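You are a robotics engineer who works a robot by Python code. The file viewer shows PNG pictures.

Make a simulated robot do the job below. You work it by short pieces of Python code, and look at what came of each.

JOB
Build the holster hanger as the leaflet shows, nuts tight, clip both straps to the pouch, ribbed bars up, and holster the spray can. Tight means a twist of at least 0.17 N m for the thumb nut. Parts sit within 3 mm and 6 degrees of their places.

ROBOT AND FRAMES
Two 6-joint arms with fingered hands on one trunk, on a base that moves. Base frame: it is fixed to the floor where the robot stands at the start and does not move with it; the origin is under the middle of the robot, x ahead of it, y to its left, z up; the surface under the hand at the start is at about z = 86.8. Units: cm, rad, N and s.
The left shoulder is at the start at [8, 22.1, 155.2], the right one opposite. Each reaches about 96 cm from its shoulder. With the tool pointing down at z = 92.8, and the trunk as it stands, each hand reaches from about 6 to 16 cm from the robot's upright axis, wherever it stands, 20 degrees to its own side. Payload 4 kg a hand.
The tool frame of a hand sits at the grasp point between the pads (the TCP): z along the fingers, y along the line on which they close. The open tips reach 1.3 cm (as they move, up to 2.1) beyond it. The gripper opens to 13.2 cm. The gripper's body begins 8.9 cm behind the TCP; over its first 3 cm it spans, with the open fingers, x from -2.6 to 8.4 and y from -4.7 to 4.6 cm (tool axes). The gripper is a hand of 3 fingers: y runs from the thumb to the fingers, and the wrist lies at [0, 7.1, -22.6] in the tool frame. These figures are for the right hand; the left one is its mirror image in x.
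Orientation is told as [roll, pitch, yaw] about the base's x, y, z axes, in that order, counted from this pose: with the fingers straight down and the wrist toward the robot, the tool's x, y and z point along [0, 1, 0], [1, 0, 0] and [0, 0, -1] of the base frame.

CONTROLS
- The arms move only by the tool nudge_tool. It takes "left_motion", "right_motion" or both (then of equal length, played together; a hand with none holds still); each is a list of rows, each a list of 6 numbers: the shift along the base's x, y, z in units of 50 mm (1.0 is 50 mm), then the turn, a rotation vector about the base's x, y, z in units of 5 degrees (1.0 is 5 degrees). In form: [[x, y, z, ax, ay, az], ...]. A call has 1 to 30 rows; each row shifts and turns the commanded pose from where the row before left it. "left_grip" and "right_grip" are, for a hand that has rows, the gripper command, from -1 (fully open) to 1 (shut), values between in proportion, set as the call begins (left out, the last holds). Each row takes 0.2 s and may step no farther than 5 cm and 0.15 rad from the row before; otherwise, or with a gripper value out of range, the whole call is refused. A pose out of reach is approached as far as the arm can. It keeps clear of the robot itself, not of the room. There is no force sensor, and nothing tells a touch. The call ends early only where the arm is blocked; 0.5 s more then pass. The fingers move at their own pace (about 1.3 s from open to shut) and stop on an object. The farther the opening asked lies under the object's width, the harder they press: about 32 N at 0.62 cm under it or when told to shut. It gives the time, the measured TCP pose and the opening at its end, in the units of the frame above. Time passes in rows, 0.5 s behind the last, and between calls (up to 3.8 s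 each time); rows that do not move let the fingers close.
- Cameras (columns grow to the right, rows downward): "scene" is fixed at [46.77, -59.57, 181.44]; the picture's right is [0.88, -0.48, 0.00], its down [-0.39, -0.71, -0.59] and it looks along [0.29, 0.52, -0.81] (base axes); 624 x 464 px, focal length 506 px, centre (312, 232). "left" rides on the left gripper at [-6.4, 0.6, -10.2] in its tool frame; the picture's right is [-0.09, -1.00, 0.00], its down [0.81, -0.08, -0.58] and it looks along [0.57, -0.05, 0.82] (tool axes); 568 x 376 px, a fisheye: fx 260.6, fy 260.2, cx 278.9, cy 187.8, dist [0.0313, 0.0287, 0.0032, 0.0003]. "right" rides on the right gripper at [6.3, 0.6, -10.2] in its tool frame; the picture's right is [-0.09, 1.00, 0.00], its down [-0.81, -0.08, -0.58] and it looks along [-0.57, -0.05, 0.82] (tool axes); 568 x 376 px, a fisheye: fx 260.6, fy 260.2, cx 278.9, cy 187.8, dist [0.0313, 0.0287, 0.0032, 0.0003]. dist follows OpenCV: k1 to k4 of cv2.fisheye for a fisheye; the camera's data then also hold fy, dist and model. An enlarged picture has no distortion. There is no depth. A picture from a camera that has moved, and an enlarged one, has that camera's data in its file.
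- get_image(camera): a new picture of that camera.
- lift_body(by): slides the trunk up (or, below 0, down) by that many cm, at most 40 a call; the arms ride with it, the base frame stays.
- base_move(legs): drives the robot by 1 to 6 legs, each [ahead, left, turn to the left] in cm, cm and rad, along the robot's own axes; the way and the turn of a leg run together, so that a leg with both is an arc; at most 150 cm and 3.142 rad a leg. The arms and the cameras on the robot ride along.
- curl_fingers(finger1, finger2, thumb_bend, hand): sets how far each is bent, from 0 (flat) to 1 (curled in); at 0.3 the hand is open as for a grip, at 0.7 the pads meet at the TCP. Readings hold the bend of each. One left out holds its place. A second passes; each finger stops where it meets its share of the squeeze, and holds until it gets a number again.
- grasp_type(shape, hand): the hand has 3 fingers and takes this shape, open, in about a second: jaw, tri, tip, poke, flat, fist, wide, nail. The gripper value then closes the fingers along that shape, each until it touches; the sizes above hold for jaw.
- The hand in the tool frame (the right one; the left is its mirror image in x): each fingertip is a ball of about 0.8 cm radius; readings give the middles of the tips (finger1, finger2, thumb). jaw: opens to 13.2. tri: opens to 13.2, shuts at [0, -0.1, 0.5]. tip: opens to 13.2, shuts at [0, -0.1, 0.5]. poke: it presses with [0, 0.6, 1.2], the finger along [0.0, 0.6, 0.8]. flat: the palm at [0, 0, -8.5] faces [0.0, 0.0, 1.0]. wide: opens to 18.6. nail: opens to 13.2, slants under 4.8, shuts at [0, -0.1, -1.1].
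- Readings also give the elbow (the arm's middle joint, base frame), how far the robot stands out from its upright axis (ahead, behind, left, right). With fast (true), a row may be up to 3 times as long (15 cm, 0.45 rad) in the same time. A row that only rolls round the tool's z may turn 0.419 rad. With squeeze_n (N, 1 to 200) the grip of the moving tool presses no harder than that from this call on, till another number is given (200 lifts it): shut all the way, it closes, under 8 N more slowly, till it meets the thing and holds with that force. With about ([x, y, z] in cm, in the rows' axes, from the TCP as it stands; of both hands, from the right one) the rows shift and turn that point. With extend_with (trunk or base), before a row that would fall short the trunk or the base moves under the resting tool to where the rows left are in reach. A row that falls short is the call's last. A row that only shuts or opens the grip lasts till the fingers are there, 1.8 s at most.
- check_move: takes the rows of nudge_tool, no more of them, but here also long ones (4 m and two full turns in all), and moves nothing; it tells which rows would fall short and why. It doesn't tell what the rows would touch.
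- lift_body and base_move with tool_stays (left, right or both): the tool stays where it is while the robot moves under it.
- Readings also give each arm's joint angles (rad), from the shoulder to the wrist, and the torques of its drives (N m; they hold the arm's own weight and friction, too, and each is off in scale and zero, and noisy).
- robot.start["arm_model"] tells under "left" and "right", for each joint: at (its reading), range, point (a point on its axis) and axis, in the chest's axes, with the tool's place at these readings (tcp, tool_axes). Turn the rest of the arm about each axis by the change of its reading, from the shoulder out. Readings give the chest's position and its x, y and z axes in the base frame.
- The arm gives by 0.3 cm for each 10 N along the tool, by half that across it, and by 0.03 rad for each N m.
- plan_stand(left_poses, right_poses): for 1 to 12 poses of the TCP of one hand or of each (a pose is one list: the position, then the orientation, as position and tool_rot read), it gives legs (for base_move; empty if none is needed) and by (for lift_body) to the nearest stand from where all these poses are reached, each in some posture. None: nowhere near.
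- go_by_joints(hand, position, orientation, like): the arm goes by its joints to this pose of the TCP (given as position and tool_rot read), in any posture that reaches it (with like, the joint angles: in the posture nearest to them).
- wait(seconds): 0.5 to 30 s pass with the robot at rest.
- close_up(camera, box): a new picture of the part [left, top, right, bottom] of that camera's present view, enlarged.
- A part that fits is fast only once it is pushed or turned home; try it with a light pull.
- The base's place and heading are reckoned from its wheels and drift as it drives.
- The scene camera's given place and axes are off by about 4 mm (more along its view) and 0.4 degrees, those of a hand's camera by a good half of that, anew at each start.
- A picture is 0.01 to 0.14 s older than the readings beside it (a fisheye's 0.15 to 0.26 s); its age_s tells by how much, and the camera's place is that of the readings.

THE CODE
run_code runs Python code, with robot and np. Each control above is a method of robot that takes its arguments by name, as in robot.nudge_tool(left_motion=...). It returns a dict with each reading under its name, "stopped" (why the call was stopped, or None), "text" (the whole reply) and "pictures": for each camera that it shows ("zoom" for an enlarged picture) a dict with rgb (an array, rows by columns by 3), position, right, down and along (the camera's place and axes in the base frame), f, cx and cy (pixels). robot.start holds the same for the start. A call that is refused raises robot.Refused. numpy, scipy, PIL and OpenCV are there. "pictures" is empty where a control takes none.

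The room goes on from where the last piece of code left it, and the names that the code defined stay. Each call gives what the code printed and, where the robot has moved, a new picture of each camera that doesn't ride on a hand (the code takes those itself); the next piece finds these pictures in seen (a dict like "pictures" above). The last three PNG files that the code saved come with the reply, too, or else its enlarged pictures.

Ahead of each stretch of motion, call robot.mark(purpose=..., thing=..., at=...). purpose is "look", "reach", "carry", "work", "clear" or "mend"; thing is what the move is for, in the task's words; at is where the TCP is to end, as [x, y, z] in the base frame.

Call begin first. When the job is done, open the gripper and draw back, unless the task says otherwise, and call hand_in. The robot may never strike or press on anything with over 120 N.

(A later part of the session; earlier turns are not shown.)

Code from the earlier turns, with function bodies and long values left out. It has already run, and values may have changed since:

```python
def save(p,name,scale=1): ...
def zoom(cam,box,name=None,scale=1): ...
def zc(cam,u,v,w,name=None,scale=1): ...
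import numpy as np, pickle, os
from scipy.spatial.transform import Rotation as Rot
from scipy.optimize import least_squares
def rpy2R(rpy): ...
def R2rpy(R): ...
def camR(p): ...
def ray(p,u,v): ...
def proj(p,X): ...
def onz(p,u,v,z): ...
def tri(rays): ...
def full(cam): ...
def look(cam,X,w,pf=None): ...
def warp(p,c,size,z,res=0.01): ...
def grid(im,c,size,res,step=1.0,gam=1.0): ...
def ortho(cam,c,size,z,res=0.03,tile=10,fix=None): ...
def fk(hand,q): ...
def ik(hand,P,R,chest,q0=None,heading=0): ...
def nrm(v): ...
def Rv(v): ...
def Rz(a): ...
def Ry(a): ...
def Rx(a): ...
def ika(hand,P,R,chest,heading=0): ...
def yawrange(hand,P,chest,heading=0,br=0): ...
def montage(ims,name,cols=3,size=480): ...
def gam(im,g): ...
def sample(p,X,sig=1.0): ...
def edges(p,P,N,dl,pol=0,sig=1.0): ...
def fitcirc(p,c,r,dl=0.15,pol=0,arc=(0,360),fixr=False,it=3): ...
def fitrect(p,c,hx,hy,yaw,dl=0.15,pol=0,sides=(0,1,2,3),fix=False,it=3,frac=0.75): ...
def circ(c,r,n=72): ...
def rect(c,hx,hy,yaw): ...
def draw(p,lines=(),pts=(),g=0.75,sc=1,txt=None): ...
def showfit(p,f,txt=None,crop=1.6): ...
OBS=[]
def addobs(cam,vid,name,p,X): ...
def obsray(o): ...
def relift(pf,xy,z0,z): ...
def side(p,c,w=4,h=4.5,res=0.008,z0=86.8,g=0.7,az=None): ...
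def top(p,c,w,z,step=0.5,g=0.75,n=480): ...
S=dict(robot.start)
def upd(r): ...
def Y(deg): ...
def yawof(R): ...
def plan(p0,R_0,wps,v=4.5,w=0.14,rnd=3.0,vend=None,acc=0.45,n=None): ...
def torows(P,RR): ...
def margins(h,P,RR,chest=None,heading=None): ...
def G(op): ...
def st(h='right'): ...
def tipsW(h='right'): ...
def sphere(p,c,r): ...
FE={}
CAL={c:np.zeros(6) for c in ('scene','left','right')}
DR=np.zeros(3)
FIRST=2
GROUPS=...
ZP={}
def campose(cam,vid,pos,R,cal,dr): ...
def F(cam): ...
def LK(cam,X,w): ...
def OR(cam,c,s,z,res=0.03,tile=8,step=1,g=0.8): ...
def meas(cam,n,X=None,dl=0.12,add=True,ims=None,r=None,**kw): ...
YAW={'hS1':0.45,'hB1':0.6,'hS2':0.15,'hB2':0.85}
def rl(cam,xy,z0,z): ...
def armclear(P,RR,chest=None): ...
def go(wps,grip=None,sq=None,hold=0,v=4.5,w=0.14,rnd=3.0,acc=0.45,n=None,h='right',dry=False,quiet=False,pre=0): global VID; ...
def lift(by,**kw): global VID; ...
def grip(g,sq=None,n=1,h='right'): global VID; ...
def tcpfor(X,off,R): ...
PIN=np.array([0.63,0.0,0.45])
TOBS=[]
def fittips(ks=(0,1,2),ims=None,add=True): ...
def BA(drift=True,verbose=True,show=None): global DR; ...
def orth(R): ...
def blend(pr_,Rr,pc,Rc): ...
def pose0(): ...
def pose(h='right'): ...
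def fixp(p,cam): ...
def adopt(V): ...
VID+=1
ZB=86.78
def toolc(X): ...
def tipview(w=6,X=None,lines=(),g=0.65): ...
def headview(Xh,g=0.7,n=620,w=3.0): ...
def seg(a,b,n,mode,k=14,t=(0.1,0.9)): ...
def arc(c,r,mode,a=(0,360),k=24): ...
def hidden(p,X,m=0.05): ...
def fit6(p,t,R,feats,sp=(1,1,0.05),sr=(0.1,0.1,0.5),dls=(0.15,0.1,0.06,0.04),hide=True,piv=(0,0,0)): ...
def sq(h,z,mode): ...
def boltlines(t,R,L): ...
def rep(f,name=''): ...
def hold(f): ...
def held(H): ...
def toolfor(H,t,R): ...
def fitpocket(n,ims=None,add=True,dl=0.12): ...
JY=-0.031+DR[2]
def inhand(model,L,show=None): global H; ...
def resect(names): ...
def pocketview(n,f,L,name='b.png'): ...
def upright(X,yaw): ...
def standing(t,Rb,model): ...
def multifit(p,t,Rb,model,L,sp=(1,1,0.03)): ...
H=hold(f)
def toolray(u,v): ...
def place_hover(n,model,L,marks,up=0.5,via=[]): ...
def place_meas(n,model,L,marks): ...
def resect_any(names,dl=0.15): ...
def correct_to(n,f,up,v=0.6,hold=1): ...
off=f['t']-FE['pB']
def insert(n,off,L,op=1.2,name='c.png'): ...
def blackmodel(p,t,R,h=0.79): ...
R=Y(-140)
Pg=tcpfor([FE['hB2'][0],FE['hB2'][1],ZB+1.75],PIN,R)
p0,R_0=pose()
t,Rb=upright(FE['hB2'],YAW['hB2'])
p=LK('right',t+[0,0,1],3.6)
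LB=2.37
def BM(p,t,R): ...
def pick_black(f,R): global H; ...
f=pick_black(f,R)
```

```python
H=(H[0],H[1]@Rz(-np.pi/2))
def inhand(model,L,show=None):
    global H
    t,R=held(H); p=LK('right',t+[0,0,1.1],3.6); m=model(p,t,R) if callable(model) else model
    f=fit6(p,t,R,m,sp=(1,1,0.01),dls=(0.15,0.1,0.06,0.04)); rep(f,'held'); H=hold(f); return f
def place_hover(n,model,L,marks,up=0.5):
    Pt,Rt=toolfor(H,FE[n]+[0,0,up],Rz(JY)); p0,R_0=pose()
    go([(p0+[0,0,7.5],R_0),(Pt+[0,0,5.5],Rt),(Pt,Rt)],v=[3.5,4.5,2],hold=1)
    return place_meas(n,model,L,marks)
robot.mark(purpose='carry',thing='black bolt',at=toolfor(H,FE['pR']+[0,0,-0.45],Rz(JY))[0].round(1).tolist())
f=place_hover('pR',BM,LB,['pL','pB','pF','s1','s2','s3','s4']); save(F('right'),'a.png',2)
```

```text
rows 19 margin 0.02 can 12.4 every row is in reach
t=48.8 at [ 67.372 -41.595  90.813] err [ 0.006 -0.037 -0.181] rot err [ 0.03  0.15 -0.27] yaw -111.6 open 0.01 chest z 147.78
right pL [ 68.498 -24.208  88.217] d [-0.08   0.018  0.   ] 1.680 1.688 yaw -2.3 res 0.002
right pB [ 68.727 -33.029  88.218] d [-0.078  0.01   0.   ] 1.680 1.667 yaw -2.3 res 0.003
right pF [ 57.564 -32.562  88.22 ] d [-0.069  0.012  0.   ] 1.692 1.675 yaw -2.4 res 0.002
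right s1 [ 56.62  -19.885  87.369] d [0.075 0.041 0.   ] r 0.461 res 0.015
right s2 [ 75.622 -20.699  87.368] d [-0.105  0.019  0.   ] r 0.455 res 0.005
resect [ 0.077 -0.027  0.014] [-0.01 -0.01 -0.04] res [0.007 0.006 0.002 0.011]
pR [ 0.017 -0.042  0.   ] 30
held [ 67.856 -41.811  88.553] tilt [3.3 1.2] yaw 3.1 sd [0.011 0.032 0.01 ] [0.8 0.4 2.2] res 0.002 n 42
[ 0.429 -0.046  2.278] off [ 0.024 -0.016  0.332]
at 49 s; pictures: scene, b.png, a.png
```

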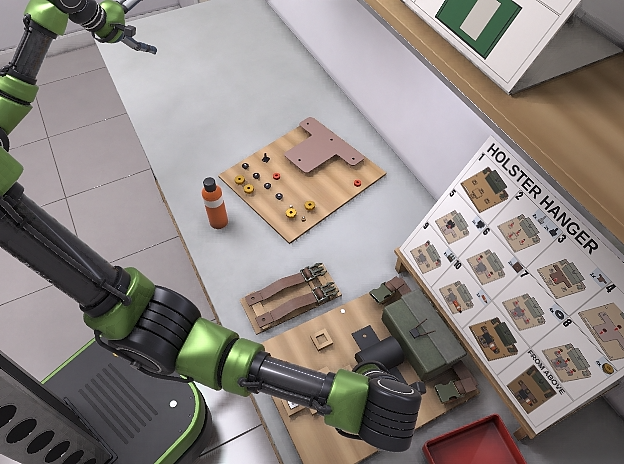

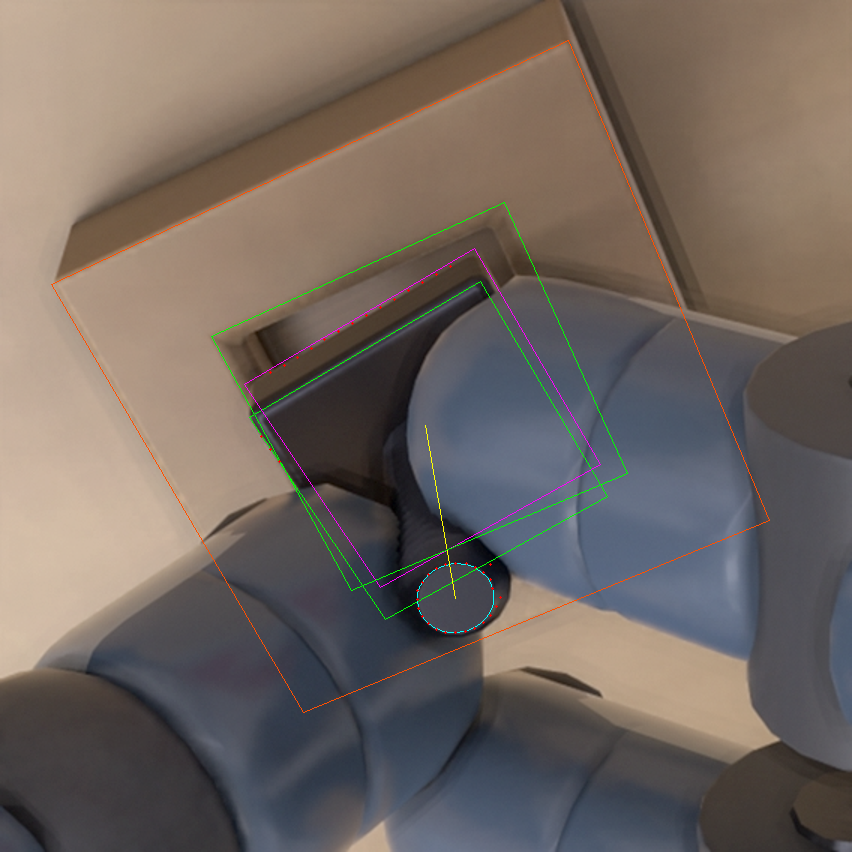

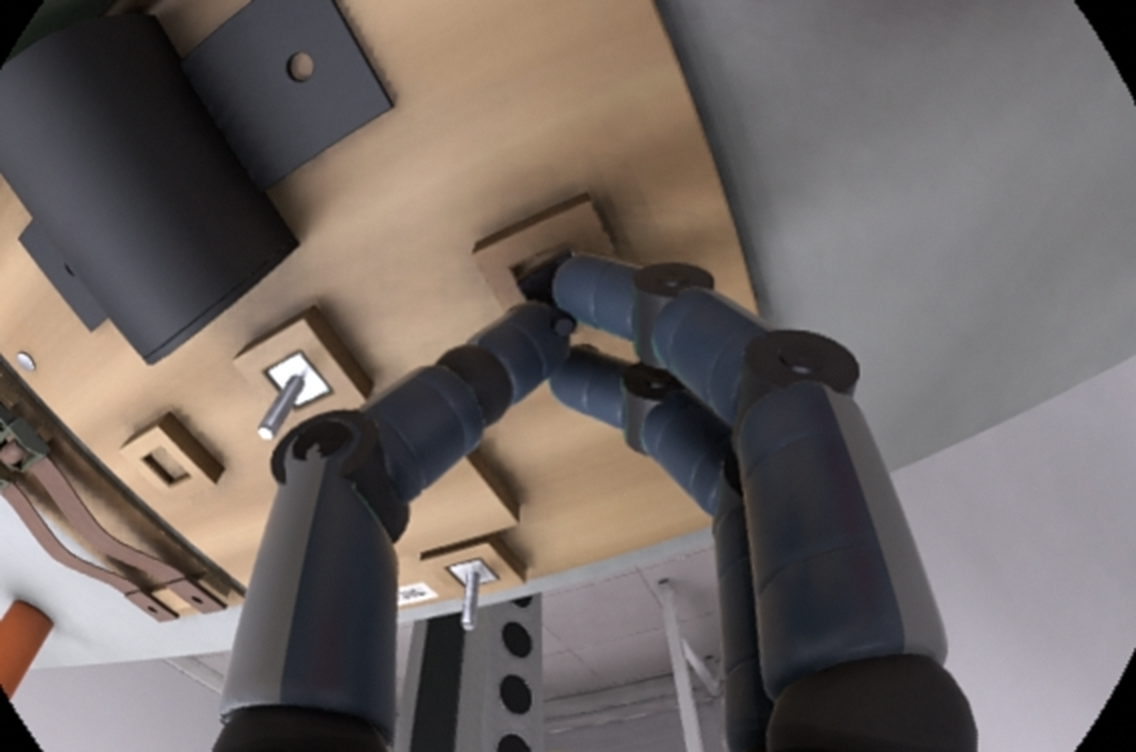

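```python
def finish_bolt(n,f,marks):
    for k in range(3):
        off=f['t']-FE[n]; dy=np.degrees(np.arctan2(f['R'][1,0],f['R'][0,0])-JY); print('off',off,dy)
        if np.abs(off[:2]).max()<0.14 and abs(dy)<2.5: insert(n,off,LB,1.3); return True
        if k==2: return False
        Pt,Rt=toolfor(H,FE[n]+[0,0,min(off[2],0.2)],Rz(JY)); go([(Pt,Rt)],v=0.6,w=0.07,hold=1)
        f=place_meas(n,BM,LB,marks)
print(finish_bolt('pR',f,['pL','pB','pF','s2']))
```

```text
off [ 0.024 -0.016  0.332] 5.284392827001505
rows 5 margin 0.12 can 32.8 every row is in reach
t=50.0 at [ 67.256 -41.39   90.755] err [-0.152  0.045  0.083] rot err [0.18 0.09 0.17] yaw -116.8 open 0.01 chest z 147.78
right pL [ 68.615 -24.17   88.217] d [0.038 0.055 0.   ] 1.680 1.679 yaw -2.9 res 0.002
right pB [ 68.731 -32.971  88.218] d [-0.074  0.068  0.   ] 1.703 1.677 yaw -3.0 res 0.002
right pF [ 57.557 -32.41   88.22 ] d [-0.077  0.164  0.   ] 1.692 1.674 yaw -3.0 res 0.003
right s2 [ 75.778 -20.747  87.368] d [ 0.051 -0.029  0.   ] r 0.455 res 0.004
resect [ 0.079 -0.057 -0.032] [ 0.06 -0.07  0.35] res [0.016 0.036 0.015 0.017]
pR [-0.033 -0.04   0.   ] 29
held [ 67.762 -41.796  88.471] tilt [0.2 0. ] yaw -1.8 sd [0.01  0.028 0.01 ] [0.7 0.4 1.8] res 0.002 n 42
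[ 0.429 -0.044  2.278] off [-0.07 -0.    0.25]
off [-0.07 -0.    0.25] 0.3896808871939348
rows 4 margin 0.18 can 32.8 every row is in reach
t=51.0 at [ 67.421 -41.555  90.144] err [ 0.029 -0.108  0.141] rot err [-0.22 -0.07 -0.46] yaw -116.9 open 0.01 chest z 147.79
t=52.2 [ 67.34  -41.513  90.036] rpy [   2.75   -4.24 -116.83] open 1.17 tips [[1.22, 1.51, 0.64], [-1.2, 1.4, 0.54], [0.08, -1.51, 0.31]] bend [0.66, 0.67, 0.67] chest [14.51, 10.89, 147.78]
True
at 52 s; pictures: scene, b.png, c.png
```

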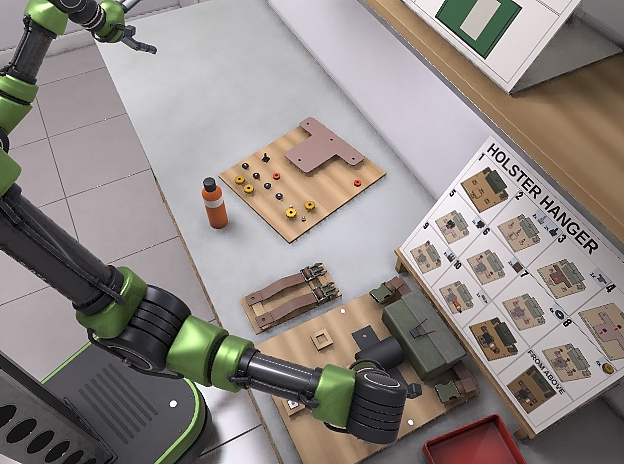

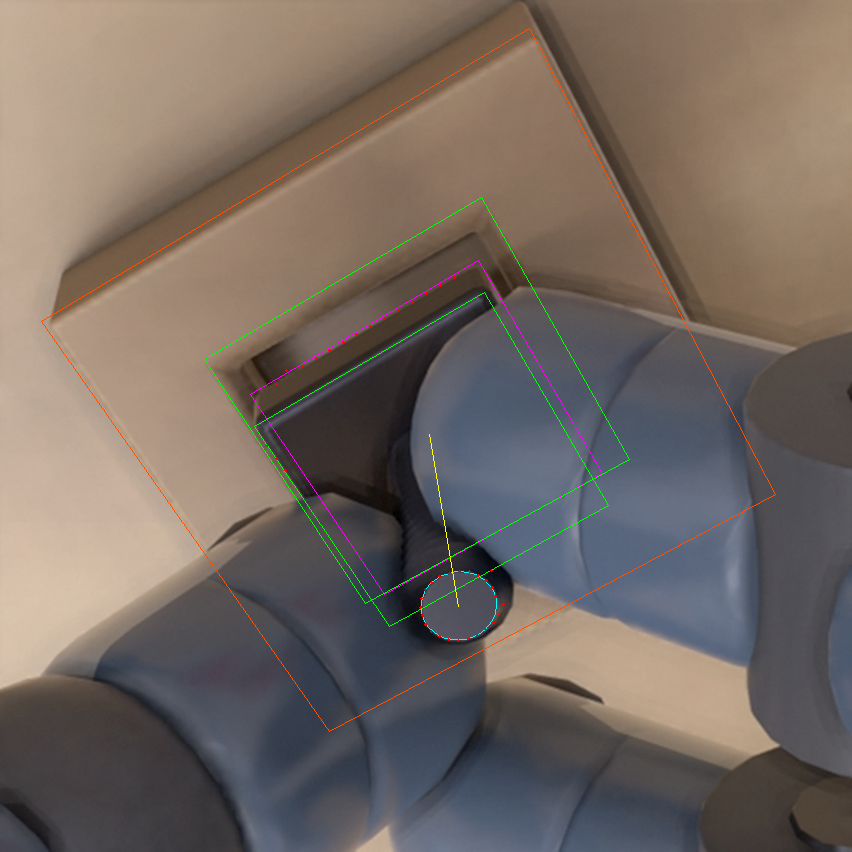

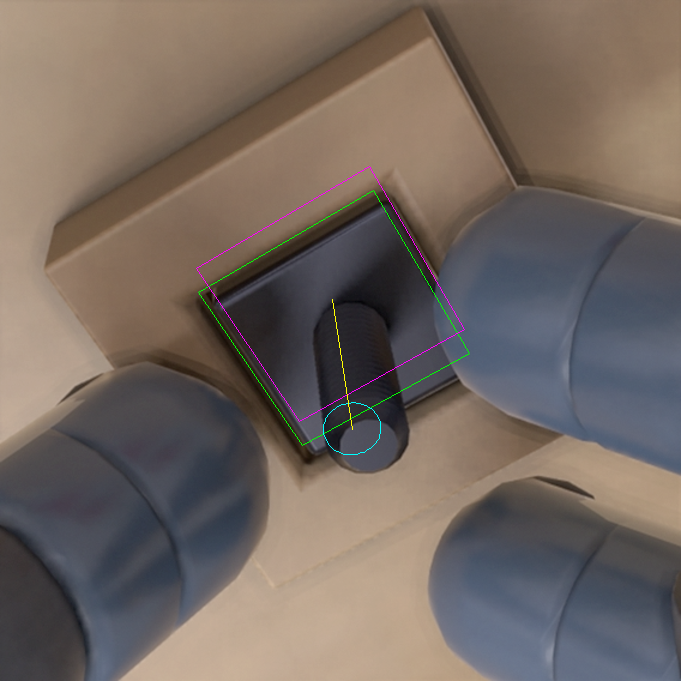

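```python
R=Y(-100); Pg=tcpfor([FE['hB1'][0],FE['hB1'][1],ZB+1.75],PIN,R)
robot.mark(purpose='reach',thing='black bolt',at=Pg.round(1).tolist())
p0,R_0=pose()
go([(p0+[0,0,6],R_0),(Pg+[0,0,6.5],R),(Pg+[0,0,2.0],R)],v=[3,4.8,2],hold=1,rnd=[2.5,3])
t,Rb=upright(FE['hB1'],YAW['hB1']); p=LK('right',t+[0,0,1],3.6)
f=fit6(p,t,Rb,BM(p,t,Rb),sp=(1,1,0.03),sr=(1e-3,1e-3,0.1),dls=(0.25,0.1,0.06,0.04)); rep(f); print(f['t']-t)
draw(p,boltlines(f['t'],f['R'],LB),[f['E']],sc=1.0,g=0.5).save('c.png'); save(F('right'),'a.png',2)
assert f['res']<0.01
f=pick_black(f,R)
```

```text
rows 21 margin 0.07 can 8.6 every row is in reach
t=57.6 at [80.639 26.625 90.996] err [-0.04   0.107  0.016] rot err [-0.12 -0.1   0.05] yaw -99.9 open 1.21 chest z 147.69
 [81.191 26.312 86.782] tilt [-0. -0.] yaw 31.2 sd [0.015 0.008 0.029] [0.1 0.1 1.3] res 0.004 n 71
[-0.109 -0.097  0.002]
rows 5 margin 0.85 can 7.6 every row is in reach
t=58.9 at [80.584 26.332 88.913] err [ 0.013 -0.089 -0.067] rot err [-0.13 -0.09  0.  ] yaw -100.0 open 1.21 chest z 147.69
standing [81.23  26.33  86.786] tilt [-0. -0.] yaw 40.5 sd [0.017 0.009 0.029] [0.1 0.1 1.5] res 0.009 n 74
[ 0.002 -0.114  1.679]
t=60.2 [80.554 26.364 88.909] rpy [   0.11   -0.11 -100.04] open 0.0 tips [[1.2, 0.73, 0.6], [-1.18, 0.42, 0.46], [0.0, -0.66, 0.4]] bend [0.7, 0.72, 0.7] chest [14.79, 11.12, 147.69]
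 [80.937 26.467 86.82 ] tilt [5.5 6.2] yaw 45.7 sd [0.02  0.016 0.03 ] [0.4 0.5 1.2] res 0.001 n 44
[ 0.355 -0.172  2.089]
at 60 s; pictures: scene, c.png, a.png, b.png
```

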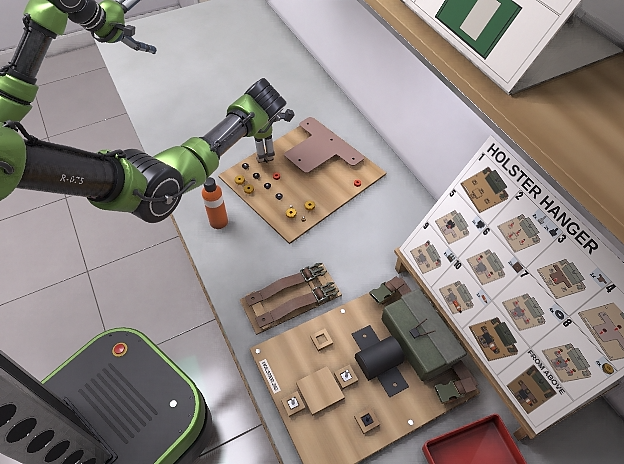

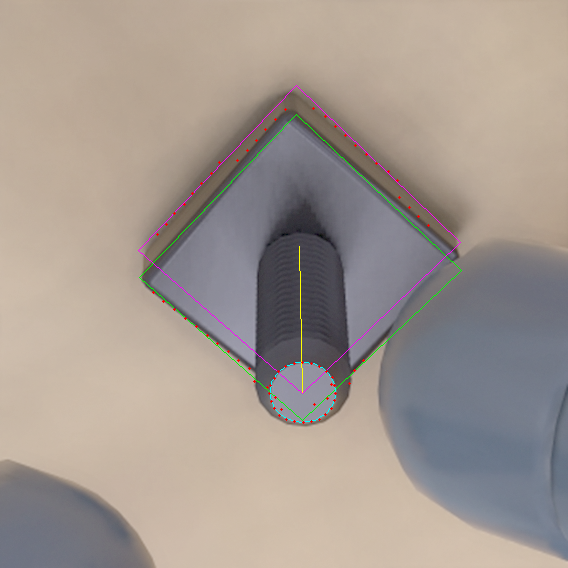

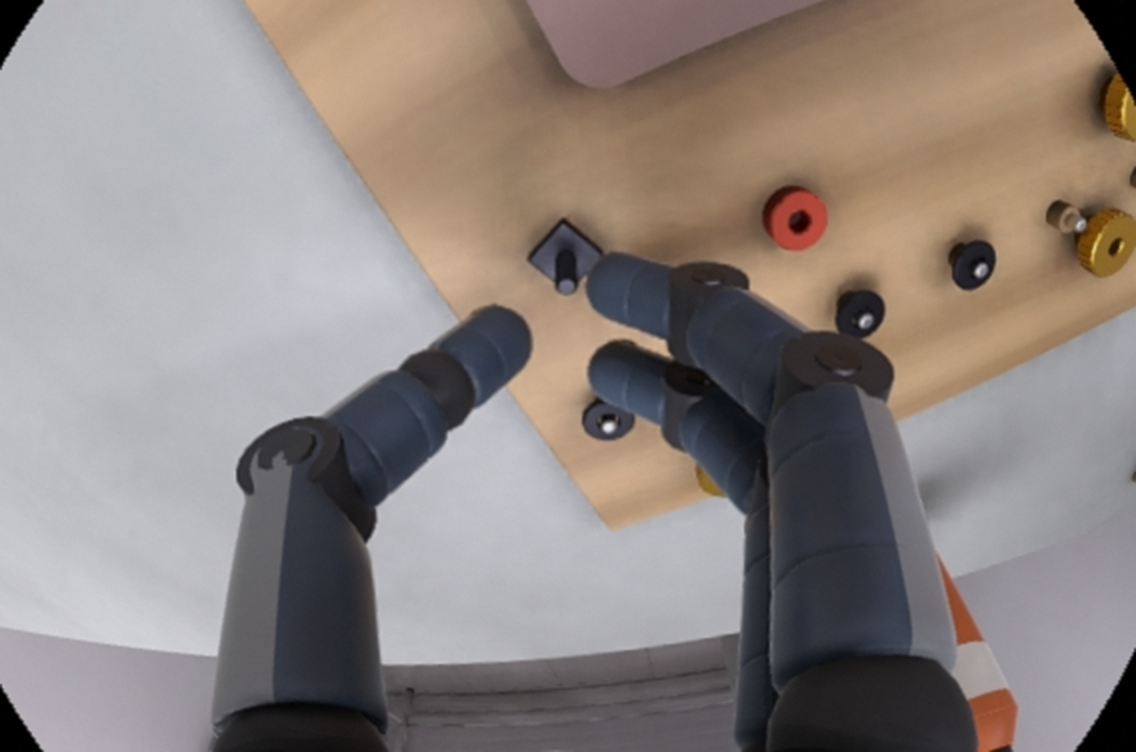

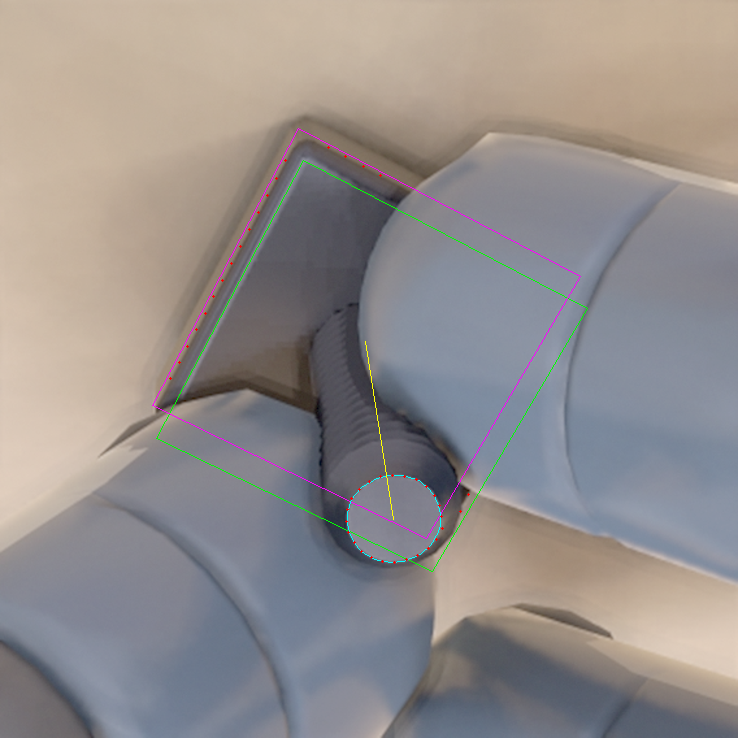

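```python
BM=sq(0.785,0.46,1)+[arc([0,0,LB],0.199,-1)]
p=LK('right',f['t']+[0,0,1.0],3.4); f=multifit(p,np.array([81.15,26.35,86.82]),Rz(np.radians(36)),BM,LB); rep(f); H=hold(f); print(H[0])
draw(p,boltlines(f['t'],f['R'],LB),[f['E']],sc=1.0,g=0.5).save('c.png')
assert f['res']<0.006
robot.mark(purpose='carry',thing='black bolt',at=toolfor(H,FE['pL']+[0,0,-0.45],Rz(JY))[0].round(1).tolist())
H=(H[0],H[1]@Rz(np.radians(3.5)))
f=place_hover('pL',BM,LB,['pR','pB','pF','s1','s2','s3','s4']); save(F('right'),'a.png',2)
```

```text
[81.107 26.426 86.829] tilt [4.6 2.3] yaw 46.0 sd [0.024 0.021 0.03 ] [0.6 0.7 1.2] res 0.003 n 43
[ 0.53  -0.161  2.08 ]
rows 19 margin 0.48 can 7.5 every row is in reach
t=64.8 at [ 68.394 -23.758  90.857] err [ 0.127 -0.097  0.086] rot err [0.27 0.2  0.18] yaw -151.6 open 0.0 chest z 147.65
right pB [ 68.782 -33.044  88.218] d [-0.023 -0.005  0.   ] 1.695 1.675 yaw -2.3 res 0.001
right pF [ 57.553 -32.601  88.22 ] d [-0.08  -0.027  0.   ] 1.698 1.691 yaw -2.4 res 0.003
right s1 [ 56.434 -19.925  87.369] d [-0.11   0.001  0.   ] r 0.425 res 0.014
right s2 [ 75.728 -20.67   87.368] d [0.001 0.048 0.   ] r 0.450 res 0.004
resect [ 0.016 -0.007 -0.059] [ 0.   -0.01 -0.04] res [0.007 0.009 0.003]
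pL [ 0.009 -0.009 -0.   ] 30
held [ 68.718 -24.269  88.741] tilt [2.  0.1] yaw -3.1 sd [0.011 0.028 0.01 ] [0.7 0.4 1.4] res 0.002 n 43
[ 0.487 -0.187  2.076] off [ 0.14  -0.043  0.524]
at 65 s; pictures: scene, c.png, b.png, a.png
```

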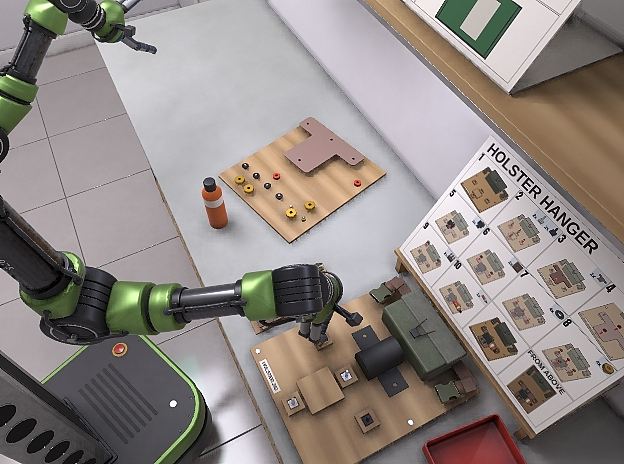

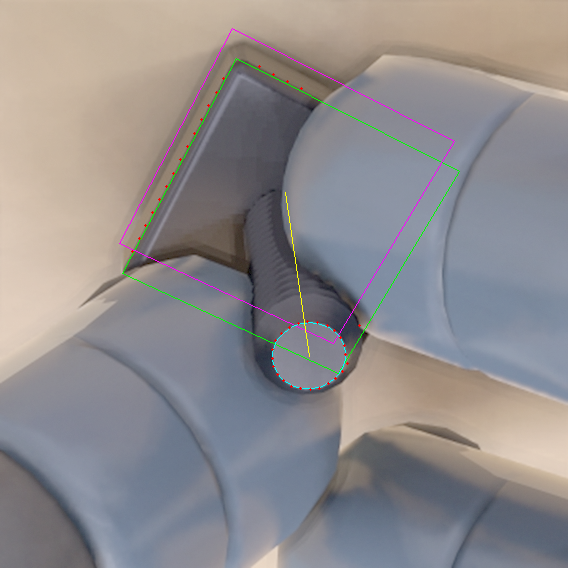

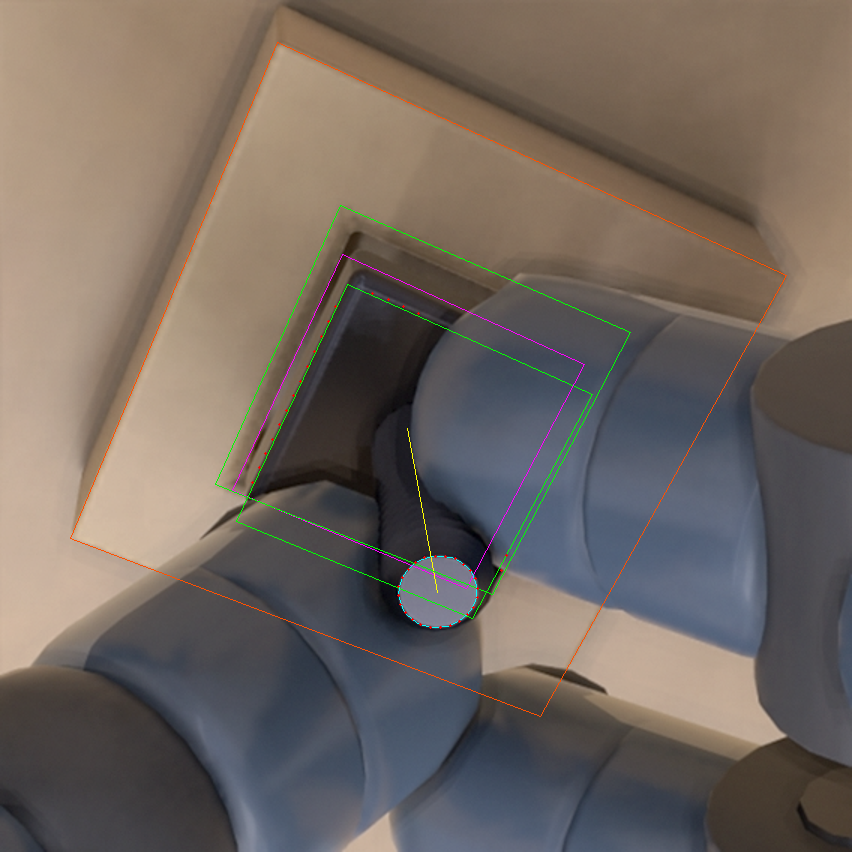

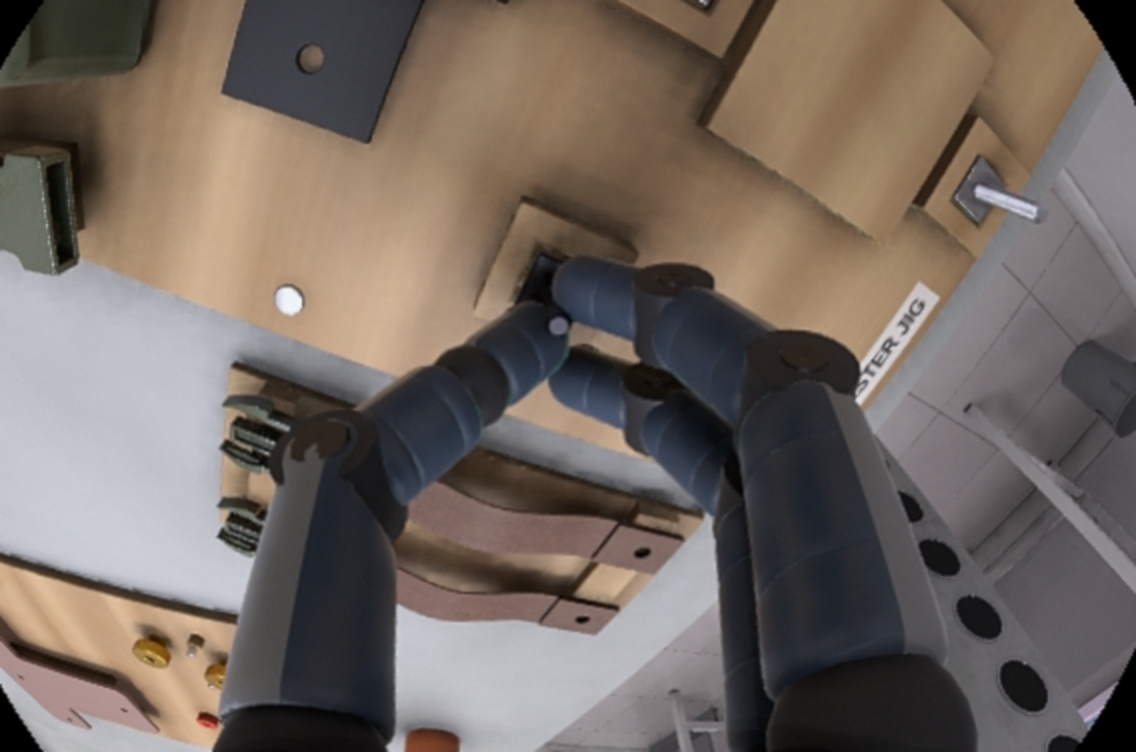

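```python
insert('pL',np.array([0.14,-0.10,0.524]),LB,1.3)
for n,X,L in [('hoA',[76.55,-27.65,87.6],0),]:
    p=LK('right',X,3); g=fitcirc(p,X,0.37,dl=0.15); print(g['c'],g['r'],g['res']); addobs('right',VID,'oA',p,g['c'])
resect_any(['pF','s2','pB'])
save(F('right'),'a.png',2)
```

```text
rows 4 margin 0.61 can 28.4 every row is in reach
t=66.0 at [ 68.293 -23.693  89.926] err [-0.005 -0.008  0.122] rot err [-0.01 -0.09  0.02] yaw -151.6 open 0.0 chest z 147.65
t=67.4 [ 68.299 -23.696  89.942] rpy [   2.92   -4.3  -151.6 ] open 1.34 tips [[1.26, 1.53, 0.72], [-1.13, 1.42, 0.5], [-0.01, -1.67, 0.39]] bend [0.66, 0.66, 0.66] chest [14.66, 10.98, 147.65]
[ 76.545 -27.694  87.6  ] 0.315364866757613 0.010600600907357179
right pF [ 57.534 -32.665  88.22 ] d [-0.1   -0.092  0.   ] 1.700 1.695 yaw -2.5 res 0.003
right s2 [ 75.764 -20.705  87.368] d [0.037 0.013 0.   ] r 0.453 res 0.005
right pB [ 68.781 -33.081  88.218] d [-0.024 -0.042  0.   ] 1.701 1.637 yaw -2.4 res 0.000
resect [-0.005  0.05  -0.092] [ 0.01 -0.   -0.03] res [0.005 0.003]
at 67 s; pictures: scene, c.png, a.png
```

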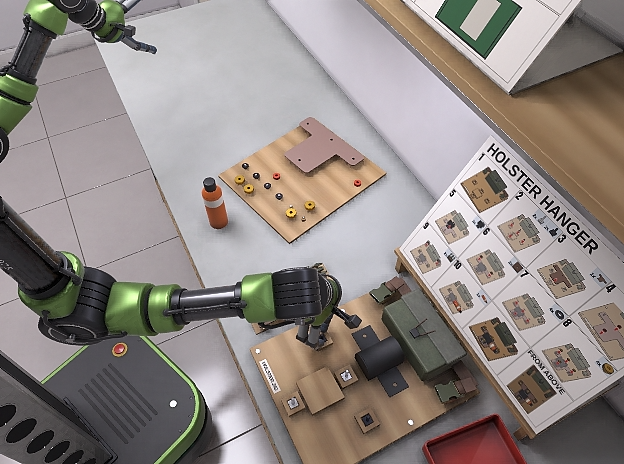

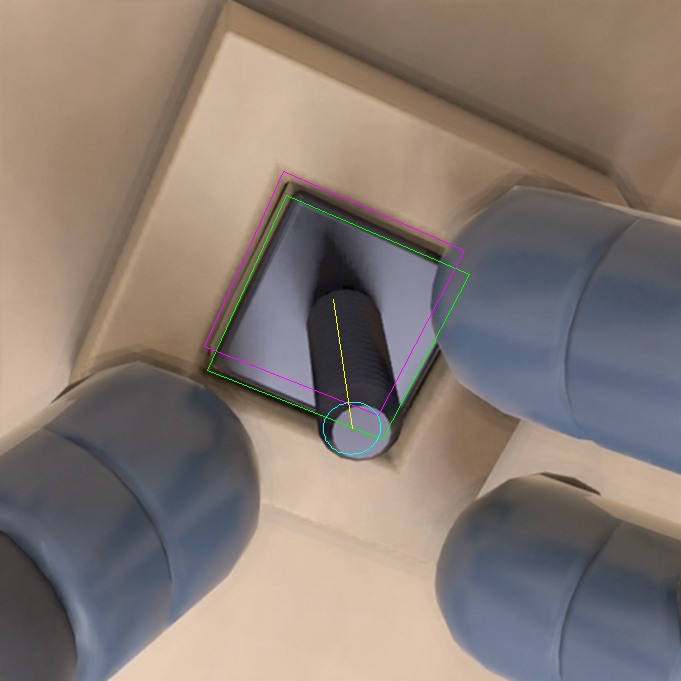

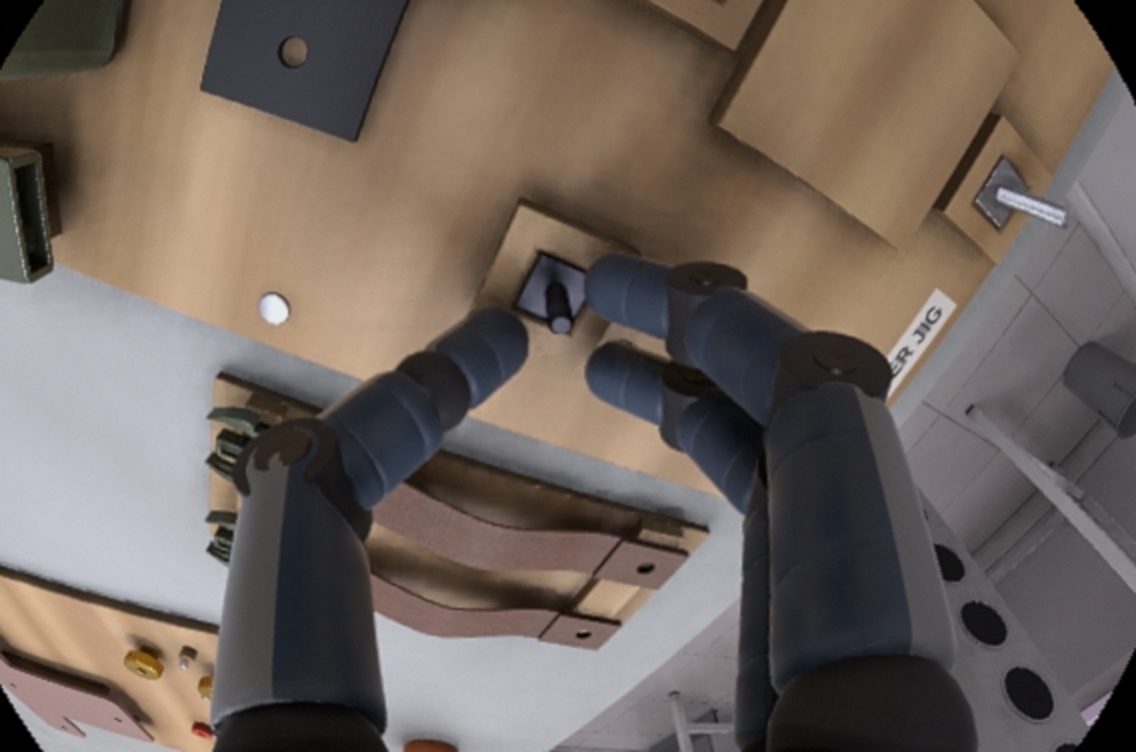

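```python
OBS[:]=[o for o in OBS if o[2]!='oA']
adopt(BA(show=['pF','pB','pL','pR','sp1','sp2','h1','h2','h3','h4','s1','s2','s3','s4']))
a=FE['h2']-FE['h1']; PY=np.arctan2(a[1],a[0]); print('plate yaw',np.degrees(PY))
HOLES=np.array([(FE[n]-FE['h1'])@Rz(PY) for n in ('h1','h2','h3','h4')]); print(HOLES)
a=FE['pB']-FE['pF']; JY=np.arctan2(a[1],a[0]); print('jig yaw',np.degrees(JY)); print(np.array([(FE[n]-FE['pF'])@Rz(JY) for n in ('pF','pB','pL','pR')]))
def localtop(cam,O,yaw,c,s,z,res,tile=8,step=1,g=0.8):
    """top view in a turned frame with its origin at O"""
    Q=Rz(yaw); O=np.array([O[0],O[1],0.]); sx,sy=s; out=None
    def tf(p): q=dict(p); q['position']=Q.T@(p['position']-O); q['right'],q['down'],q['along']=(Q.T@camR(p)).T; return q
    out,_=warp(tf(fixp(F(cam),cam)),c,s,z,res); Hh,W=out.shape[:2]; best=np.full((Hh,W),1e9); jj,ii=np.meshgrid(np.arange(W),np.arange(Hh)); nx,ny=int(np.ceil(sx/tile)),int(np.ceil(sy/tile))
    for a in range(nx):
        for b in range(ny):
            try: p=LK(cam,O+Q@[c[0]+sx/2-(a+.5)*sx/nx,c[1]+sy/2-(b+.5)*sy/ny,z],max(sx/nx,sy/ny)*1.45)
            except Exception: p=None
            if p is None: continue
            im,ok=warp(tf(p),c,s,z,res); dd=np.hypot(ii-(a+.5)*Hh/nx,jj-(b+.5)*W/ny); m=ok&(dd<best); out[m]=im[m]; best[m]=dd[m]
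    return grid(out,c,s,res,step,g)
localtop('scene',FE['h1'],PY,(5.5,0),(18,25),FE['h1'][2],0.02).save('a.png')
X=FE['h1']+Rz(PY)@[3,-4.65,0]; side(LK('scene',X,5),X,4,3,0.006,z0=86.3,az=PY+np.pi/2).save('b.png')
```

```text
right [-0.001 -0.041  0.126] [-0.11  -0.412 -0.064] +- [0.034 0.038 0.056] [0.061 0.063 0.061]
drift [-0.065 -0.409 -0.008] rms 0.009 worst [(('right', 25, 'pB'), 0.028), (('scene', 0, 'n2'), 0.024), (('right', 9, 'pF'), 0.023), (('left', 0, 'n2'), 0.022)]
 view ('right', 24) [ 0.024 -0.001  0.035] [-0.01  0.01 -0.07]
 view ('right', 25) [ 0.035 -0.016  0.004] [ 0.04 -0.07  0.31]
 view ('right', 31) [-0.013 -0.015 -0.012] [-0.01 -0.01 -0.06]
 view ('right', 33) [-0.024  0.037 -0.041] [ 0.01  0.01 -0.05]
  h1 [88.226 20.729 88.361] [0.057 0.055 0.056]
  h2 [99.172 23.103 88.362] [0.064 0.064 0.057]
  h3 [96.732 31.591 88.364] [0.068 0.072 0.057]
  h4 [100.436  14.371  88.362] [0.061 0.059 0.057]
  pB [ 68.765 -33.054  88.278] [0.037 0.037 0.064]
  pF [ 57.623 -32.582  88.282] [0.042 0.039 0.064]
  pL [ 68.556 -24.253  88.275] [0.036 0.039 0.064]
  pR [ 67.787 -41.797  88.282] [0.041 0.042 0.065]
  s1 [ 56.544 -19.953  87.428] [0.041 0.046 0.067]
  s2 [ 75.693 -20.753  87.428] [0.038 0.043 0.067]
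  s3 [ 74.601 -45.876  87.427] [0.048 0.051 0.067]
  s4 [ 55.479 -45.065  87.428] [0.057 0.051 0.067]
  sp1 [80.993 19.604 87.563] [0.054 0.051 0.045]
  sp2 [97.467  7.608 87.563] [0.059 0.055 0.047]
plate yaw 12.240990235834941
[[ 0.     0.     0.   ]
 [11.201  0.     0.001]
 [10.616  8.812  0.003]
 [10.584 -8.802  0.001]]
jig yaw -2.4242840158307586
[[ 0.     0.     0.   ]
 [11.151 -0.    -0.004]
 [10.571  8.785 -0.007]
 [10.544 -8.777 -0.   ]]
at 67 s; pictures: a.png, b.png
```

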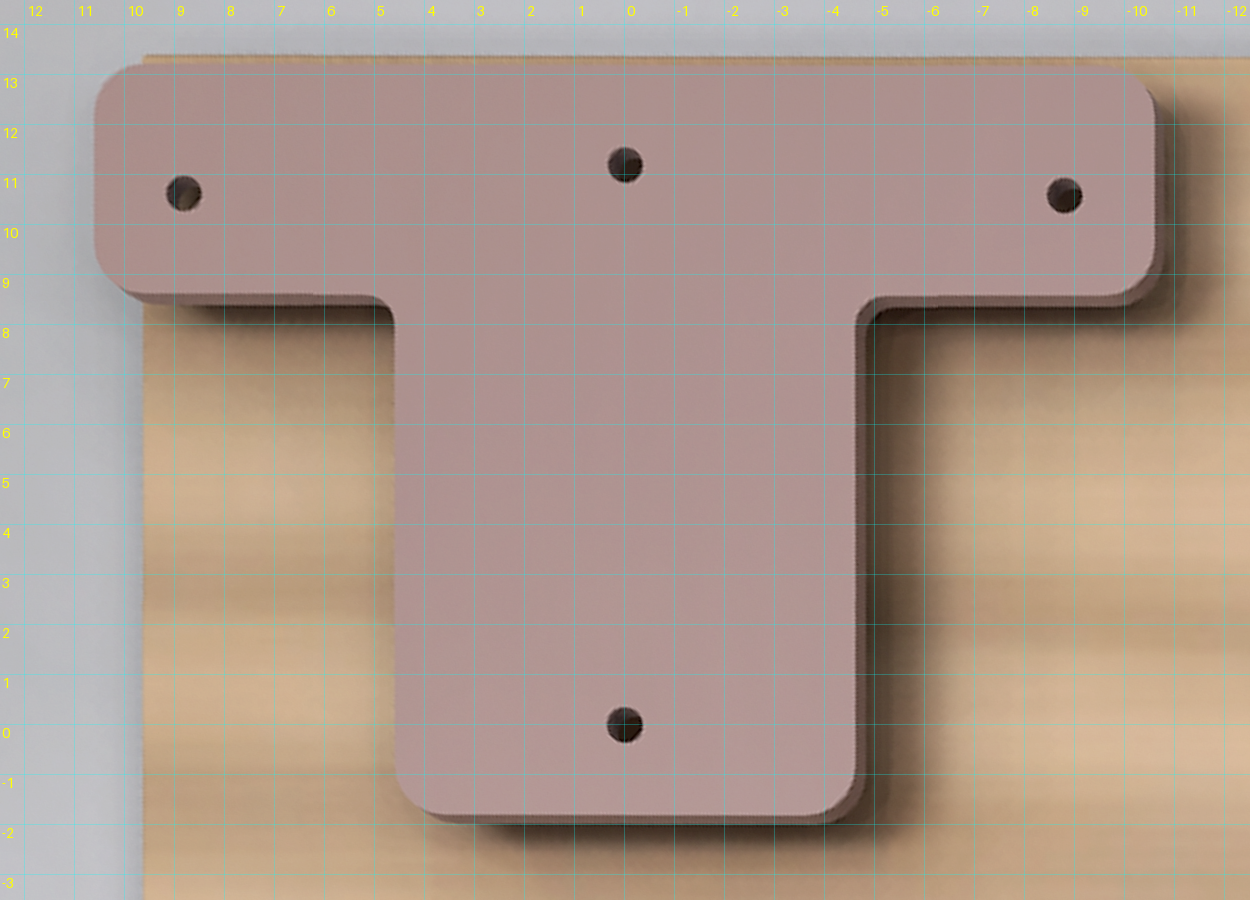

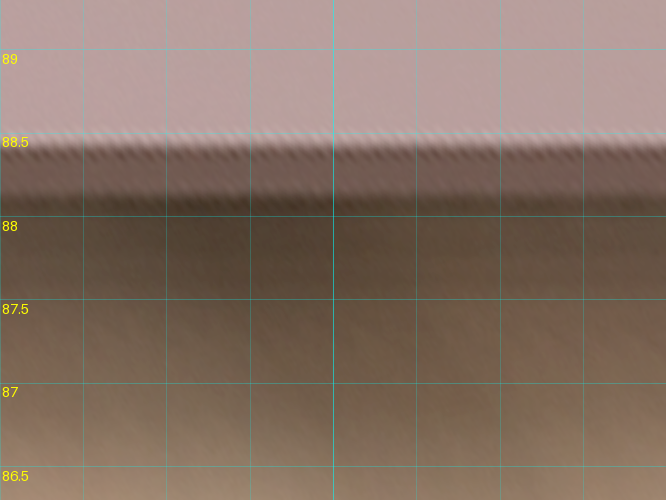

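```python
from scipy.sparse import lil_matrix
DIST=[('pF','pB',11.2),('pL','pR',17.6),('pF','pL',np.hypot(10.6,8.8)),('pF','pR',np.hypot(10.6,8.8)),('h1','h2',11.2),('h3','h4',17.6)]
def BA(drift=True,verbose=True,show=None):
    global DR
    names=sorted({o[2] for o in OBS}); views=sorted({(o[0],o[1]) for o in OBS if o[0]!='scene'}); cams=list(CAL)
    X0=np.array([FE[n] for n in names]); nv=len(views)
    oi=np.array([names.index(o[2]) for o in OBS]); vi=np.array([views.index((o[0],o[1])) if o[0]!='scene' else nv for o in OBS]); ci=np.array([cams.index(o[0]) for o in OBS])
    OP=np.array([o[3] for o in OBS]); OR_=np.array([o[4] for o in OBS]); OD=np.array([o[5] for o in OBS]); old=np.array([o[0]=='scene' or o[1]<FIRST for o in OBS])
    sg=np.array([0.025 if o[2][0] in 'swn' else 0.015 for o in OBS]); gk=[[names.index(n) for n in g if n in names] for g in GROUPS]
    def f(x):
        C=x[:18].reshape(3,6); dr=x[18:21]; V=np.r_[x[21:21+6*nv].reshape(nv,6),np.zeros((1,6))]; X=x[21+6*nv:].reshape(-1,3)
        c=C[ci]; pos=OP+np.einsum('nij,nj->ni',OR_,c[:,:3]); d=np.einsum('nij,nj->ni',OR_,Rot.from_rotvec(c[:,3:]).apply(OD))
        pos=pos+V[vi,:3]; d=Rot.from_rotvec(V[vi,3:]).apply(d)
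        Q=Rz(dr[2]); pos[old]=(pos[old]-[70,-10,0])@Q.T+[70+dr[0],-10+dr[1],0]; d[old]=d[old]@Q.T
        e=np.cross(X[oi]-pos,d)/sg[:,None]
        pri=[C[0,:3]/0.4,C[0,3:]/0.006,C[1:,:3].ravel()/0.25,C[1:,3:].ravel()/0.004,dr/np.array([2,2,0.05]),V[:-1,:3].ravel()/0.06,V[:-1,3:].ravel()/0.002,(X[:,2]-X0[:,2])/5]
        for k in gk:
            if len(k)>1: pri.append((X[k,2]-X[k,2].mean())/0.01)
        for n,(z,s_) in ZP.items():
            if n in names: pri.append([(X[names.index(n),2]-z)/s_])
        for a,b,L in DIST: pri.append([(np.linalg.norm(X[names.index(a)]-X[names.index(b)])-L)/0.01])
        Rc=Rv(C[2,3:])
        for pos_,R_,d_,k,y in TOBS: pri.append(np.cross(np.array([[1.2,y,0.5],[-1.2,y,0.5],[0,y,0.4]][k])-pos_-R_@C[2,:3],R_@Rc@d_)/0.08)
        return np.r_[e.ravel(),np.concatenate(pri)]
    x0=np.r_[np.concatenate([CAL[c] for c in cams]),DR,np.zeros(6*nv),X0.ravel()]
    s=least_squares(f,x0,loss='soft_l1',f_scale=2,x_scale='jac',max_nfev=30)
    cov=np.sqrt(np.diag(np.linalg.inv(s.jac.T@s.jac)))
    for k,c in enumerate(cams): CAL[c]=s.x[6*k:6*k+6]
    DR=s.x[18:21]; X=s.x[21+6*nv:].reshape(-1,3); V=s.x[21:21+6*nv].reshape(nv,6)
    for n,x in zip(names,X): FE[n]=x
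    e=np.linalg.norm(s.fun[:3*len(OBS)].reshape(-1,3),axis=1)*sg
    if verbose:
        k=2;c='right'; print(c,CAL[c][:3],np.degrees(CAL[c][3:]),'+-',cov[6*k:6*k+3],np.degrees(cov[6*k+3:6*k+6]))
        print('drift',DR,'rms',np.sqrt((e**2).mean()).round(3),'worst',[(OBS[i][:3],float(e[i].round(3))) for i in np.argsort(-e)[:4]])
        for v,x in list(zip(views,V))[-3:]: print(' view',v,x[:3],np.degrees(x[3:]).round(2))
        for k,n in enumerate(names):
            if show is None or n in show: print(' ',n,X[k],cov[21+6*nv+3*k:24+6*nv+3*k])
    return dict(zip(views,V))
adopt(BA(show=['pF','pB','pL','pR','sp1','h1','h2']))
HOLES=np.array([[0,0,0],[11.2,0,0],[10.6,8.8,0],[10.6,-8.8,0]])
RPL=Ry(np.radians(-4))@Y(-90)
Rg=Rz(PY)@RPL; Pg=tcpfor(FE['h1']+Rz(PY)@[6.0,0,-0.15],[0,-0.05,0.46],Rg); print(Pg)
for cz in (134,132,130): print(cz,[np.round(o[1],2) for z in (0,3) for o in ika('right',Pg+[0,0,z],Rg,np.array([14.8,11.1,cz]),0.344)[:1]])
Rj=Rz(JY)@RPL; Pj=tcpfor(FE['pF']+Rz(JY)@[6.0,0,0.15],[0,-0.05,0.46],Rj)
for cz in (150,153,156,158): print(cz,[np.round(o[1],2) for z in (0,3,7) for o in ika('right',Pj+[0,0,z],Rj,np.array([14.6,11.0,cz]),0.344)[:1]])
robot.mark(purpose='reach',thing='plate',at=Pg.round(1).tolist())
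p0,R_0=pose(); mid=np.array([85,12,95.]); Rm=Y(-95)
print([ika('right',mid,Rm,np.array([14.8,11.1,cz]),0.344)[0][1] for cz in (147.7,140,131)])
go([(p0+[0,0,2.8],R_0)],v=2,n=2)
go([(p0+[2,3,5.5],R_0),(mid,Rm)],grip=G(11.6),sq=200,dry=True)
```

```text
right [-0.008 -0.046  0.12 ] [-0.104 -0.379 -0.026] +- [0.036 0.038 0.06 ] [0.065 0.068 0.067]
drift [-0.08  -0.38  -0.008] rms 0.009 worst [(('scene', 0, 'n2'), 0.026), (('right', 25, 'pB'), 0.026), (('right', 9, 'pF'), 0.025), (('left', 0, 'n2'), 0.024)]
 view ('right', 25) [ 0.053 -0.034  0.003] [ 0.05 -0.07  0.37]
 view ('right', 31) [-0.006  0.    -0.027] [-0.01 -0.01 -0.09]
 view ('right', 33) [-0.023  0.051 -0.062] [ 0.03  0.01 -0.08]
  h1 [88.238 20.731 88.352] [0.061 0.054 0.058]
  h2 [99.187 23.09  88.353] [0.064 0.061 0.058]
  pB [ 68.768 -33.057  88.236] [0.042 0.042 0.063]
  pF [ 57.586 -32.575  88.238] [0.042 0.043 0.063]
  pL [ 68.556 -24.238  88.233] [0.04  0.042 0.063]
  pR [ 67.788 -41.824  88.239] [0.046 0.042 0.063]
  sp1 [80.996 19.606 87.563] [0.06  0.051 0.045]
[94.081 21.947 88.661]
134 [np.float64(0.49)]
132 [np.float64(0.43), np.float64(0.51)]
130 [np.float64(0.53), np.float64(0.47)]
150 [np.float64(0.01), np.float64(-0.06), np.float64(-0.16)]
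153 [np.float64(0.08), np.float64(0.01), np.float64(-0.09)]
156 [np.float64(0.17), np.float64(0.08), np.float64(-0.02)]
158 [np.float64(0.23), np.float64(0.14), np.float64(0.03)]
[np.float64(0.533950702865365), np.float64(0.3699461576140268), np.float64(0.20081992323155706)]
rows 2 margin 0.57 can 28.4 every row is in reach
t=68.4 at [ 68.254 -23.601  92.629] err [-0.027  0.036 -0.053] rot err [-0.06  0.09  0.04] yaw -151.7 open 1.34 chest z 147.65
rows 11 margin 0.51 can 14.4 every row is in reach
at 68 s; pictures: scene
```

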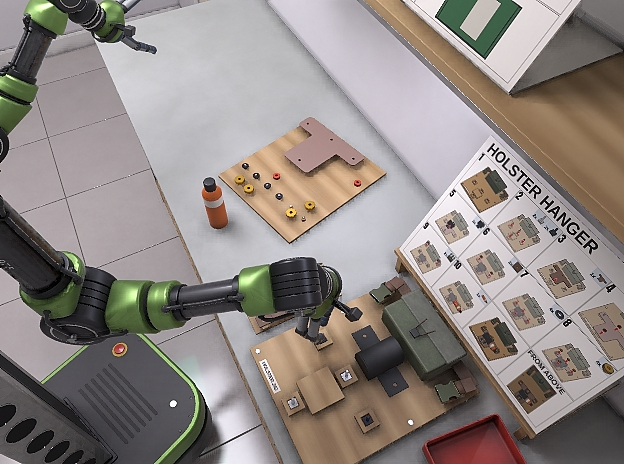

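```python
p1,R1=pose()
go([(p1+[1.5,3,2.8],R1),(mid,Rm)],grip=G(11.4),sq=200)
lift(-16,tool_stays='right'); print(S['left_position'],S['right_elbow'])
go([(Pg+[0,0,5],Rg),(Pg+[0,0,2.4],Rg)],v=[4,1.8],hold=1)
st(); save(F('right'),'a.png',2)
ims=[]
for n in ('h1','h2','h3','h4','sp1','w1','w2'): 
    try: meas('right',n,dl=0.2,it=4,ims=ims,add=False)
    except Exception as e: print(n,e)
montage(ims,'b.png',4,300)
```

```text
rows 11 margin 0.51 can 14.4 every row is in reach
t=71.2 at [85.019 12.052 95.027] err [0.019 0.052 0.027] rot err [ 0.19 -0.11 -0.14] yaw -95.1 open 11.53 chest z 147.78
t=74.4 [85.022 12.025 95.016] rpy [  0.23   0.29 -95.11] open 11.53 tips [[1.19, 6.49, 0.67], [-1.21, 6.49, 0.61], [-0.05, -6.57, 0.38]] bend [0.35, 0.35, 0.35] chest [14.76, 11.07, 131.76]
[68.33, 55.56, 98.85] [53.38, -2.14, 103.34]
rows 8 margin 0.22 can 5.9 every row is in reach
t=77.0 at [94.022 21.965 91.121] err [-0.058  0.017  0.06 ] rot err [-0.24 -0.01  0.03] yaw -77.7 open 11.53 chest z 131.76
t=77.0 [94.022 21.965 91.121] rpy [  4.01  -0.23 -77.69] open 11.53 tips [[1.19, 6.49, 0.67], [-1.21, 6.49, 0.61], [-0.05, -6.57, 0.38]] bend [0.35, 0.35, 0.35] chest [14.8, 11.11, 131.76]
right h1 [87.933 20.806 88.352] d [-0.305  0.075  0.   ] r 0.356 res 0.001
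right h2 [98.963 23.182 88.353] d [-0.224  0.091  0.   ] r 0.348 res 0.003
right h3 [96.489 31.716 88.356] d [-0.256  0.145  0.   ] r 0.357 res 0.001
right h4 [100.234  14.412  88.352] d [-0.222  0.047  0.   ] r 0.358 res 0.001
right sp1 [81.217 19.744 87.563] d [0.221 0.138 0.   ] r 0.920 res 0.008
right w1 [75.387 26.452 87.755] d [-0.172  0.056  0.   ] r 0.886 res 0.004
right w2 [76.326 22.065 87.755] d [-0.183  0.072  0.   ] r 0.892 res 0.003
at 77 s; pictures: scene, a.png, b.png
```

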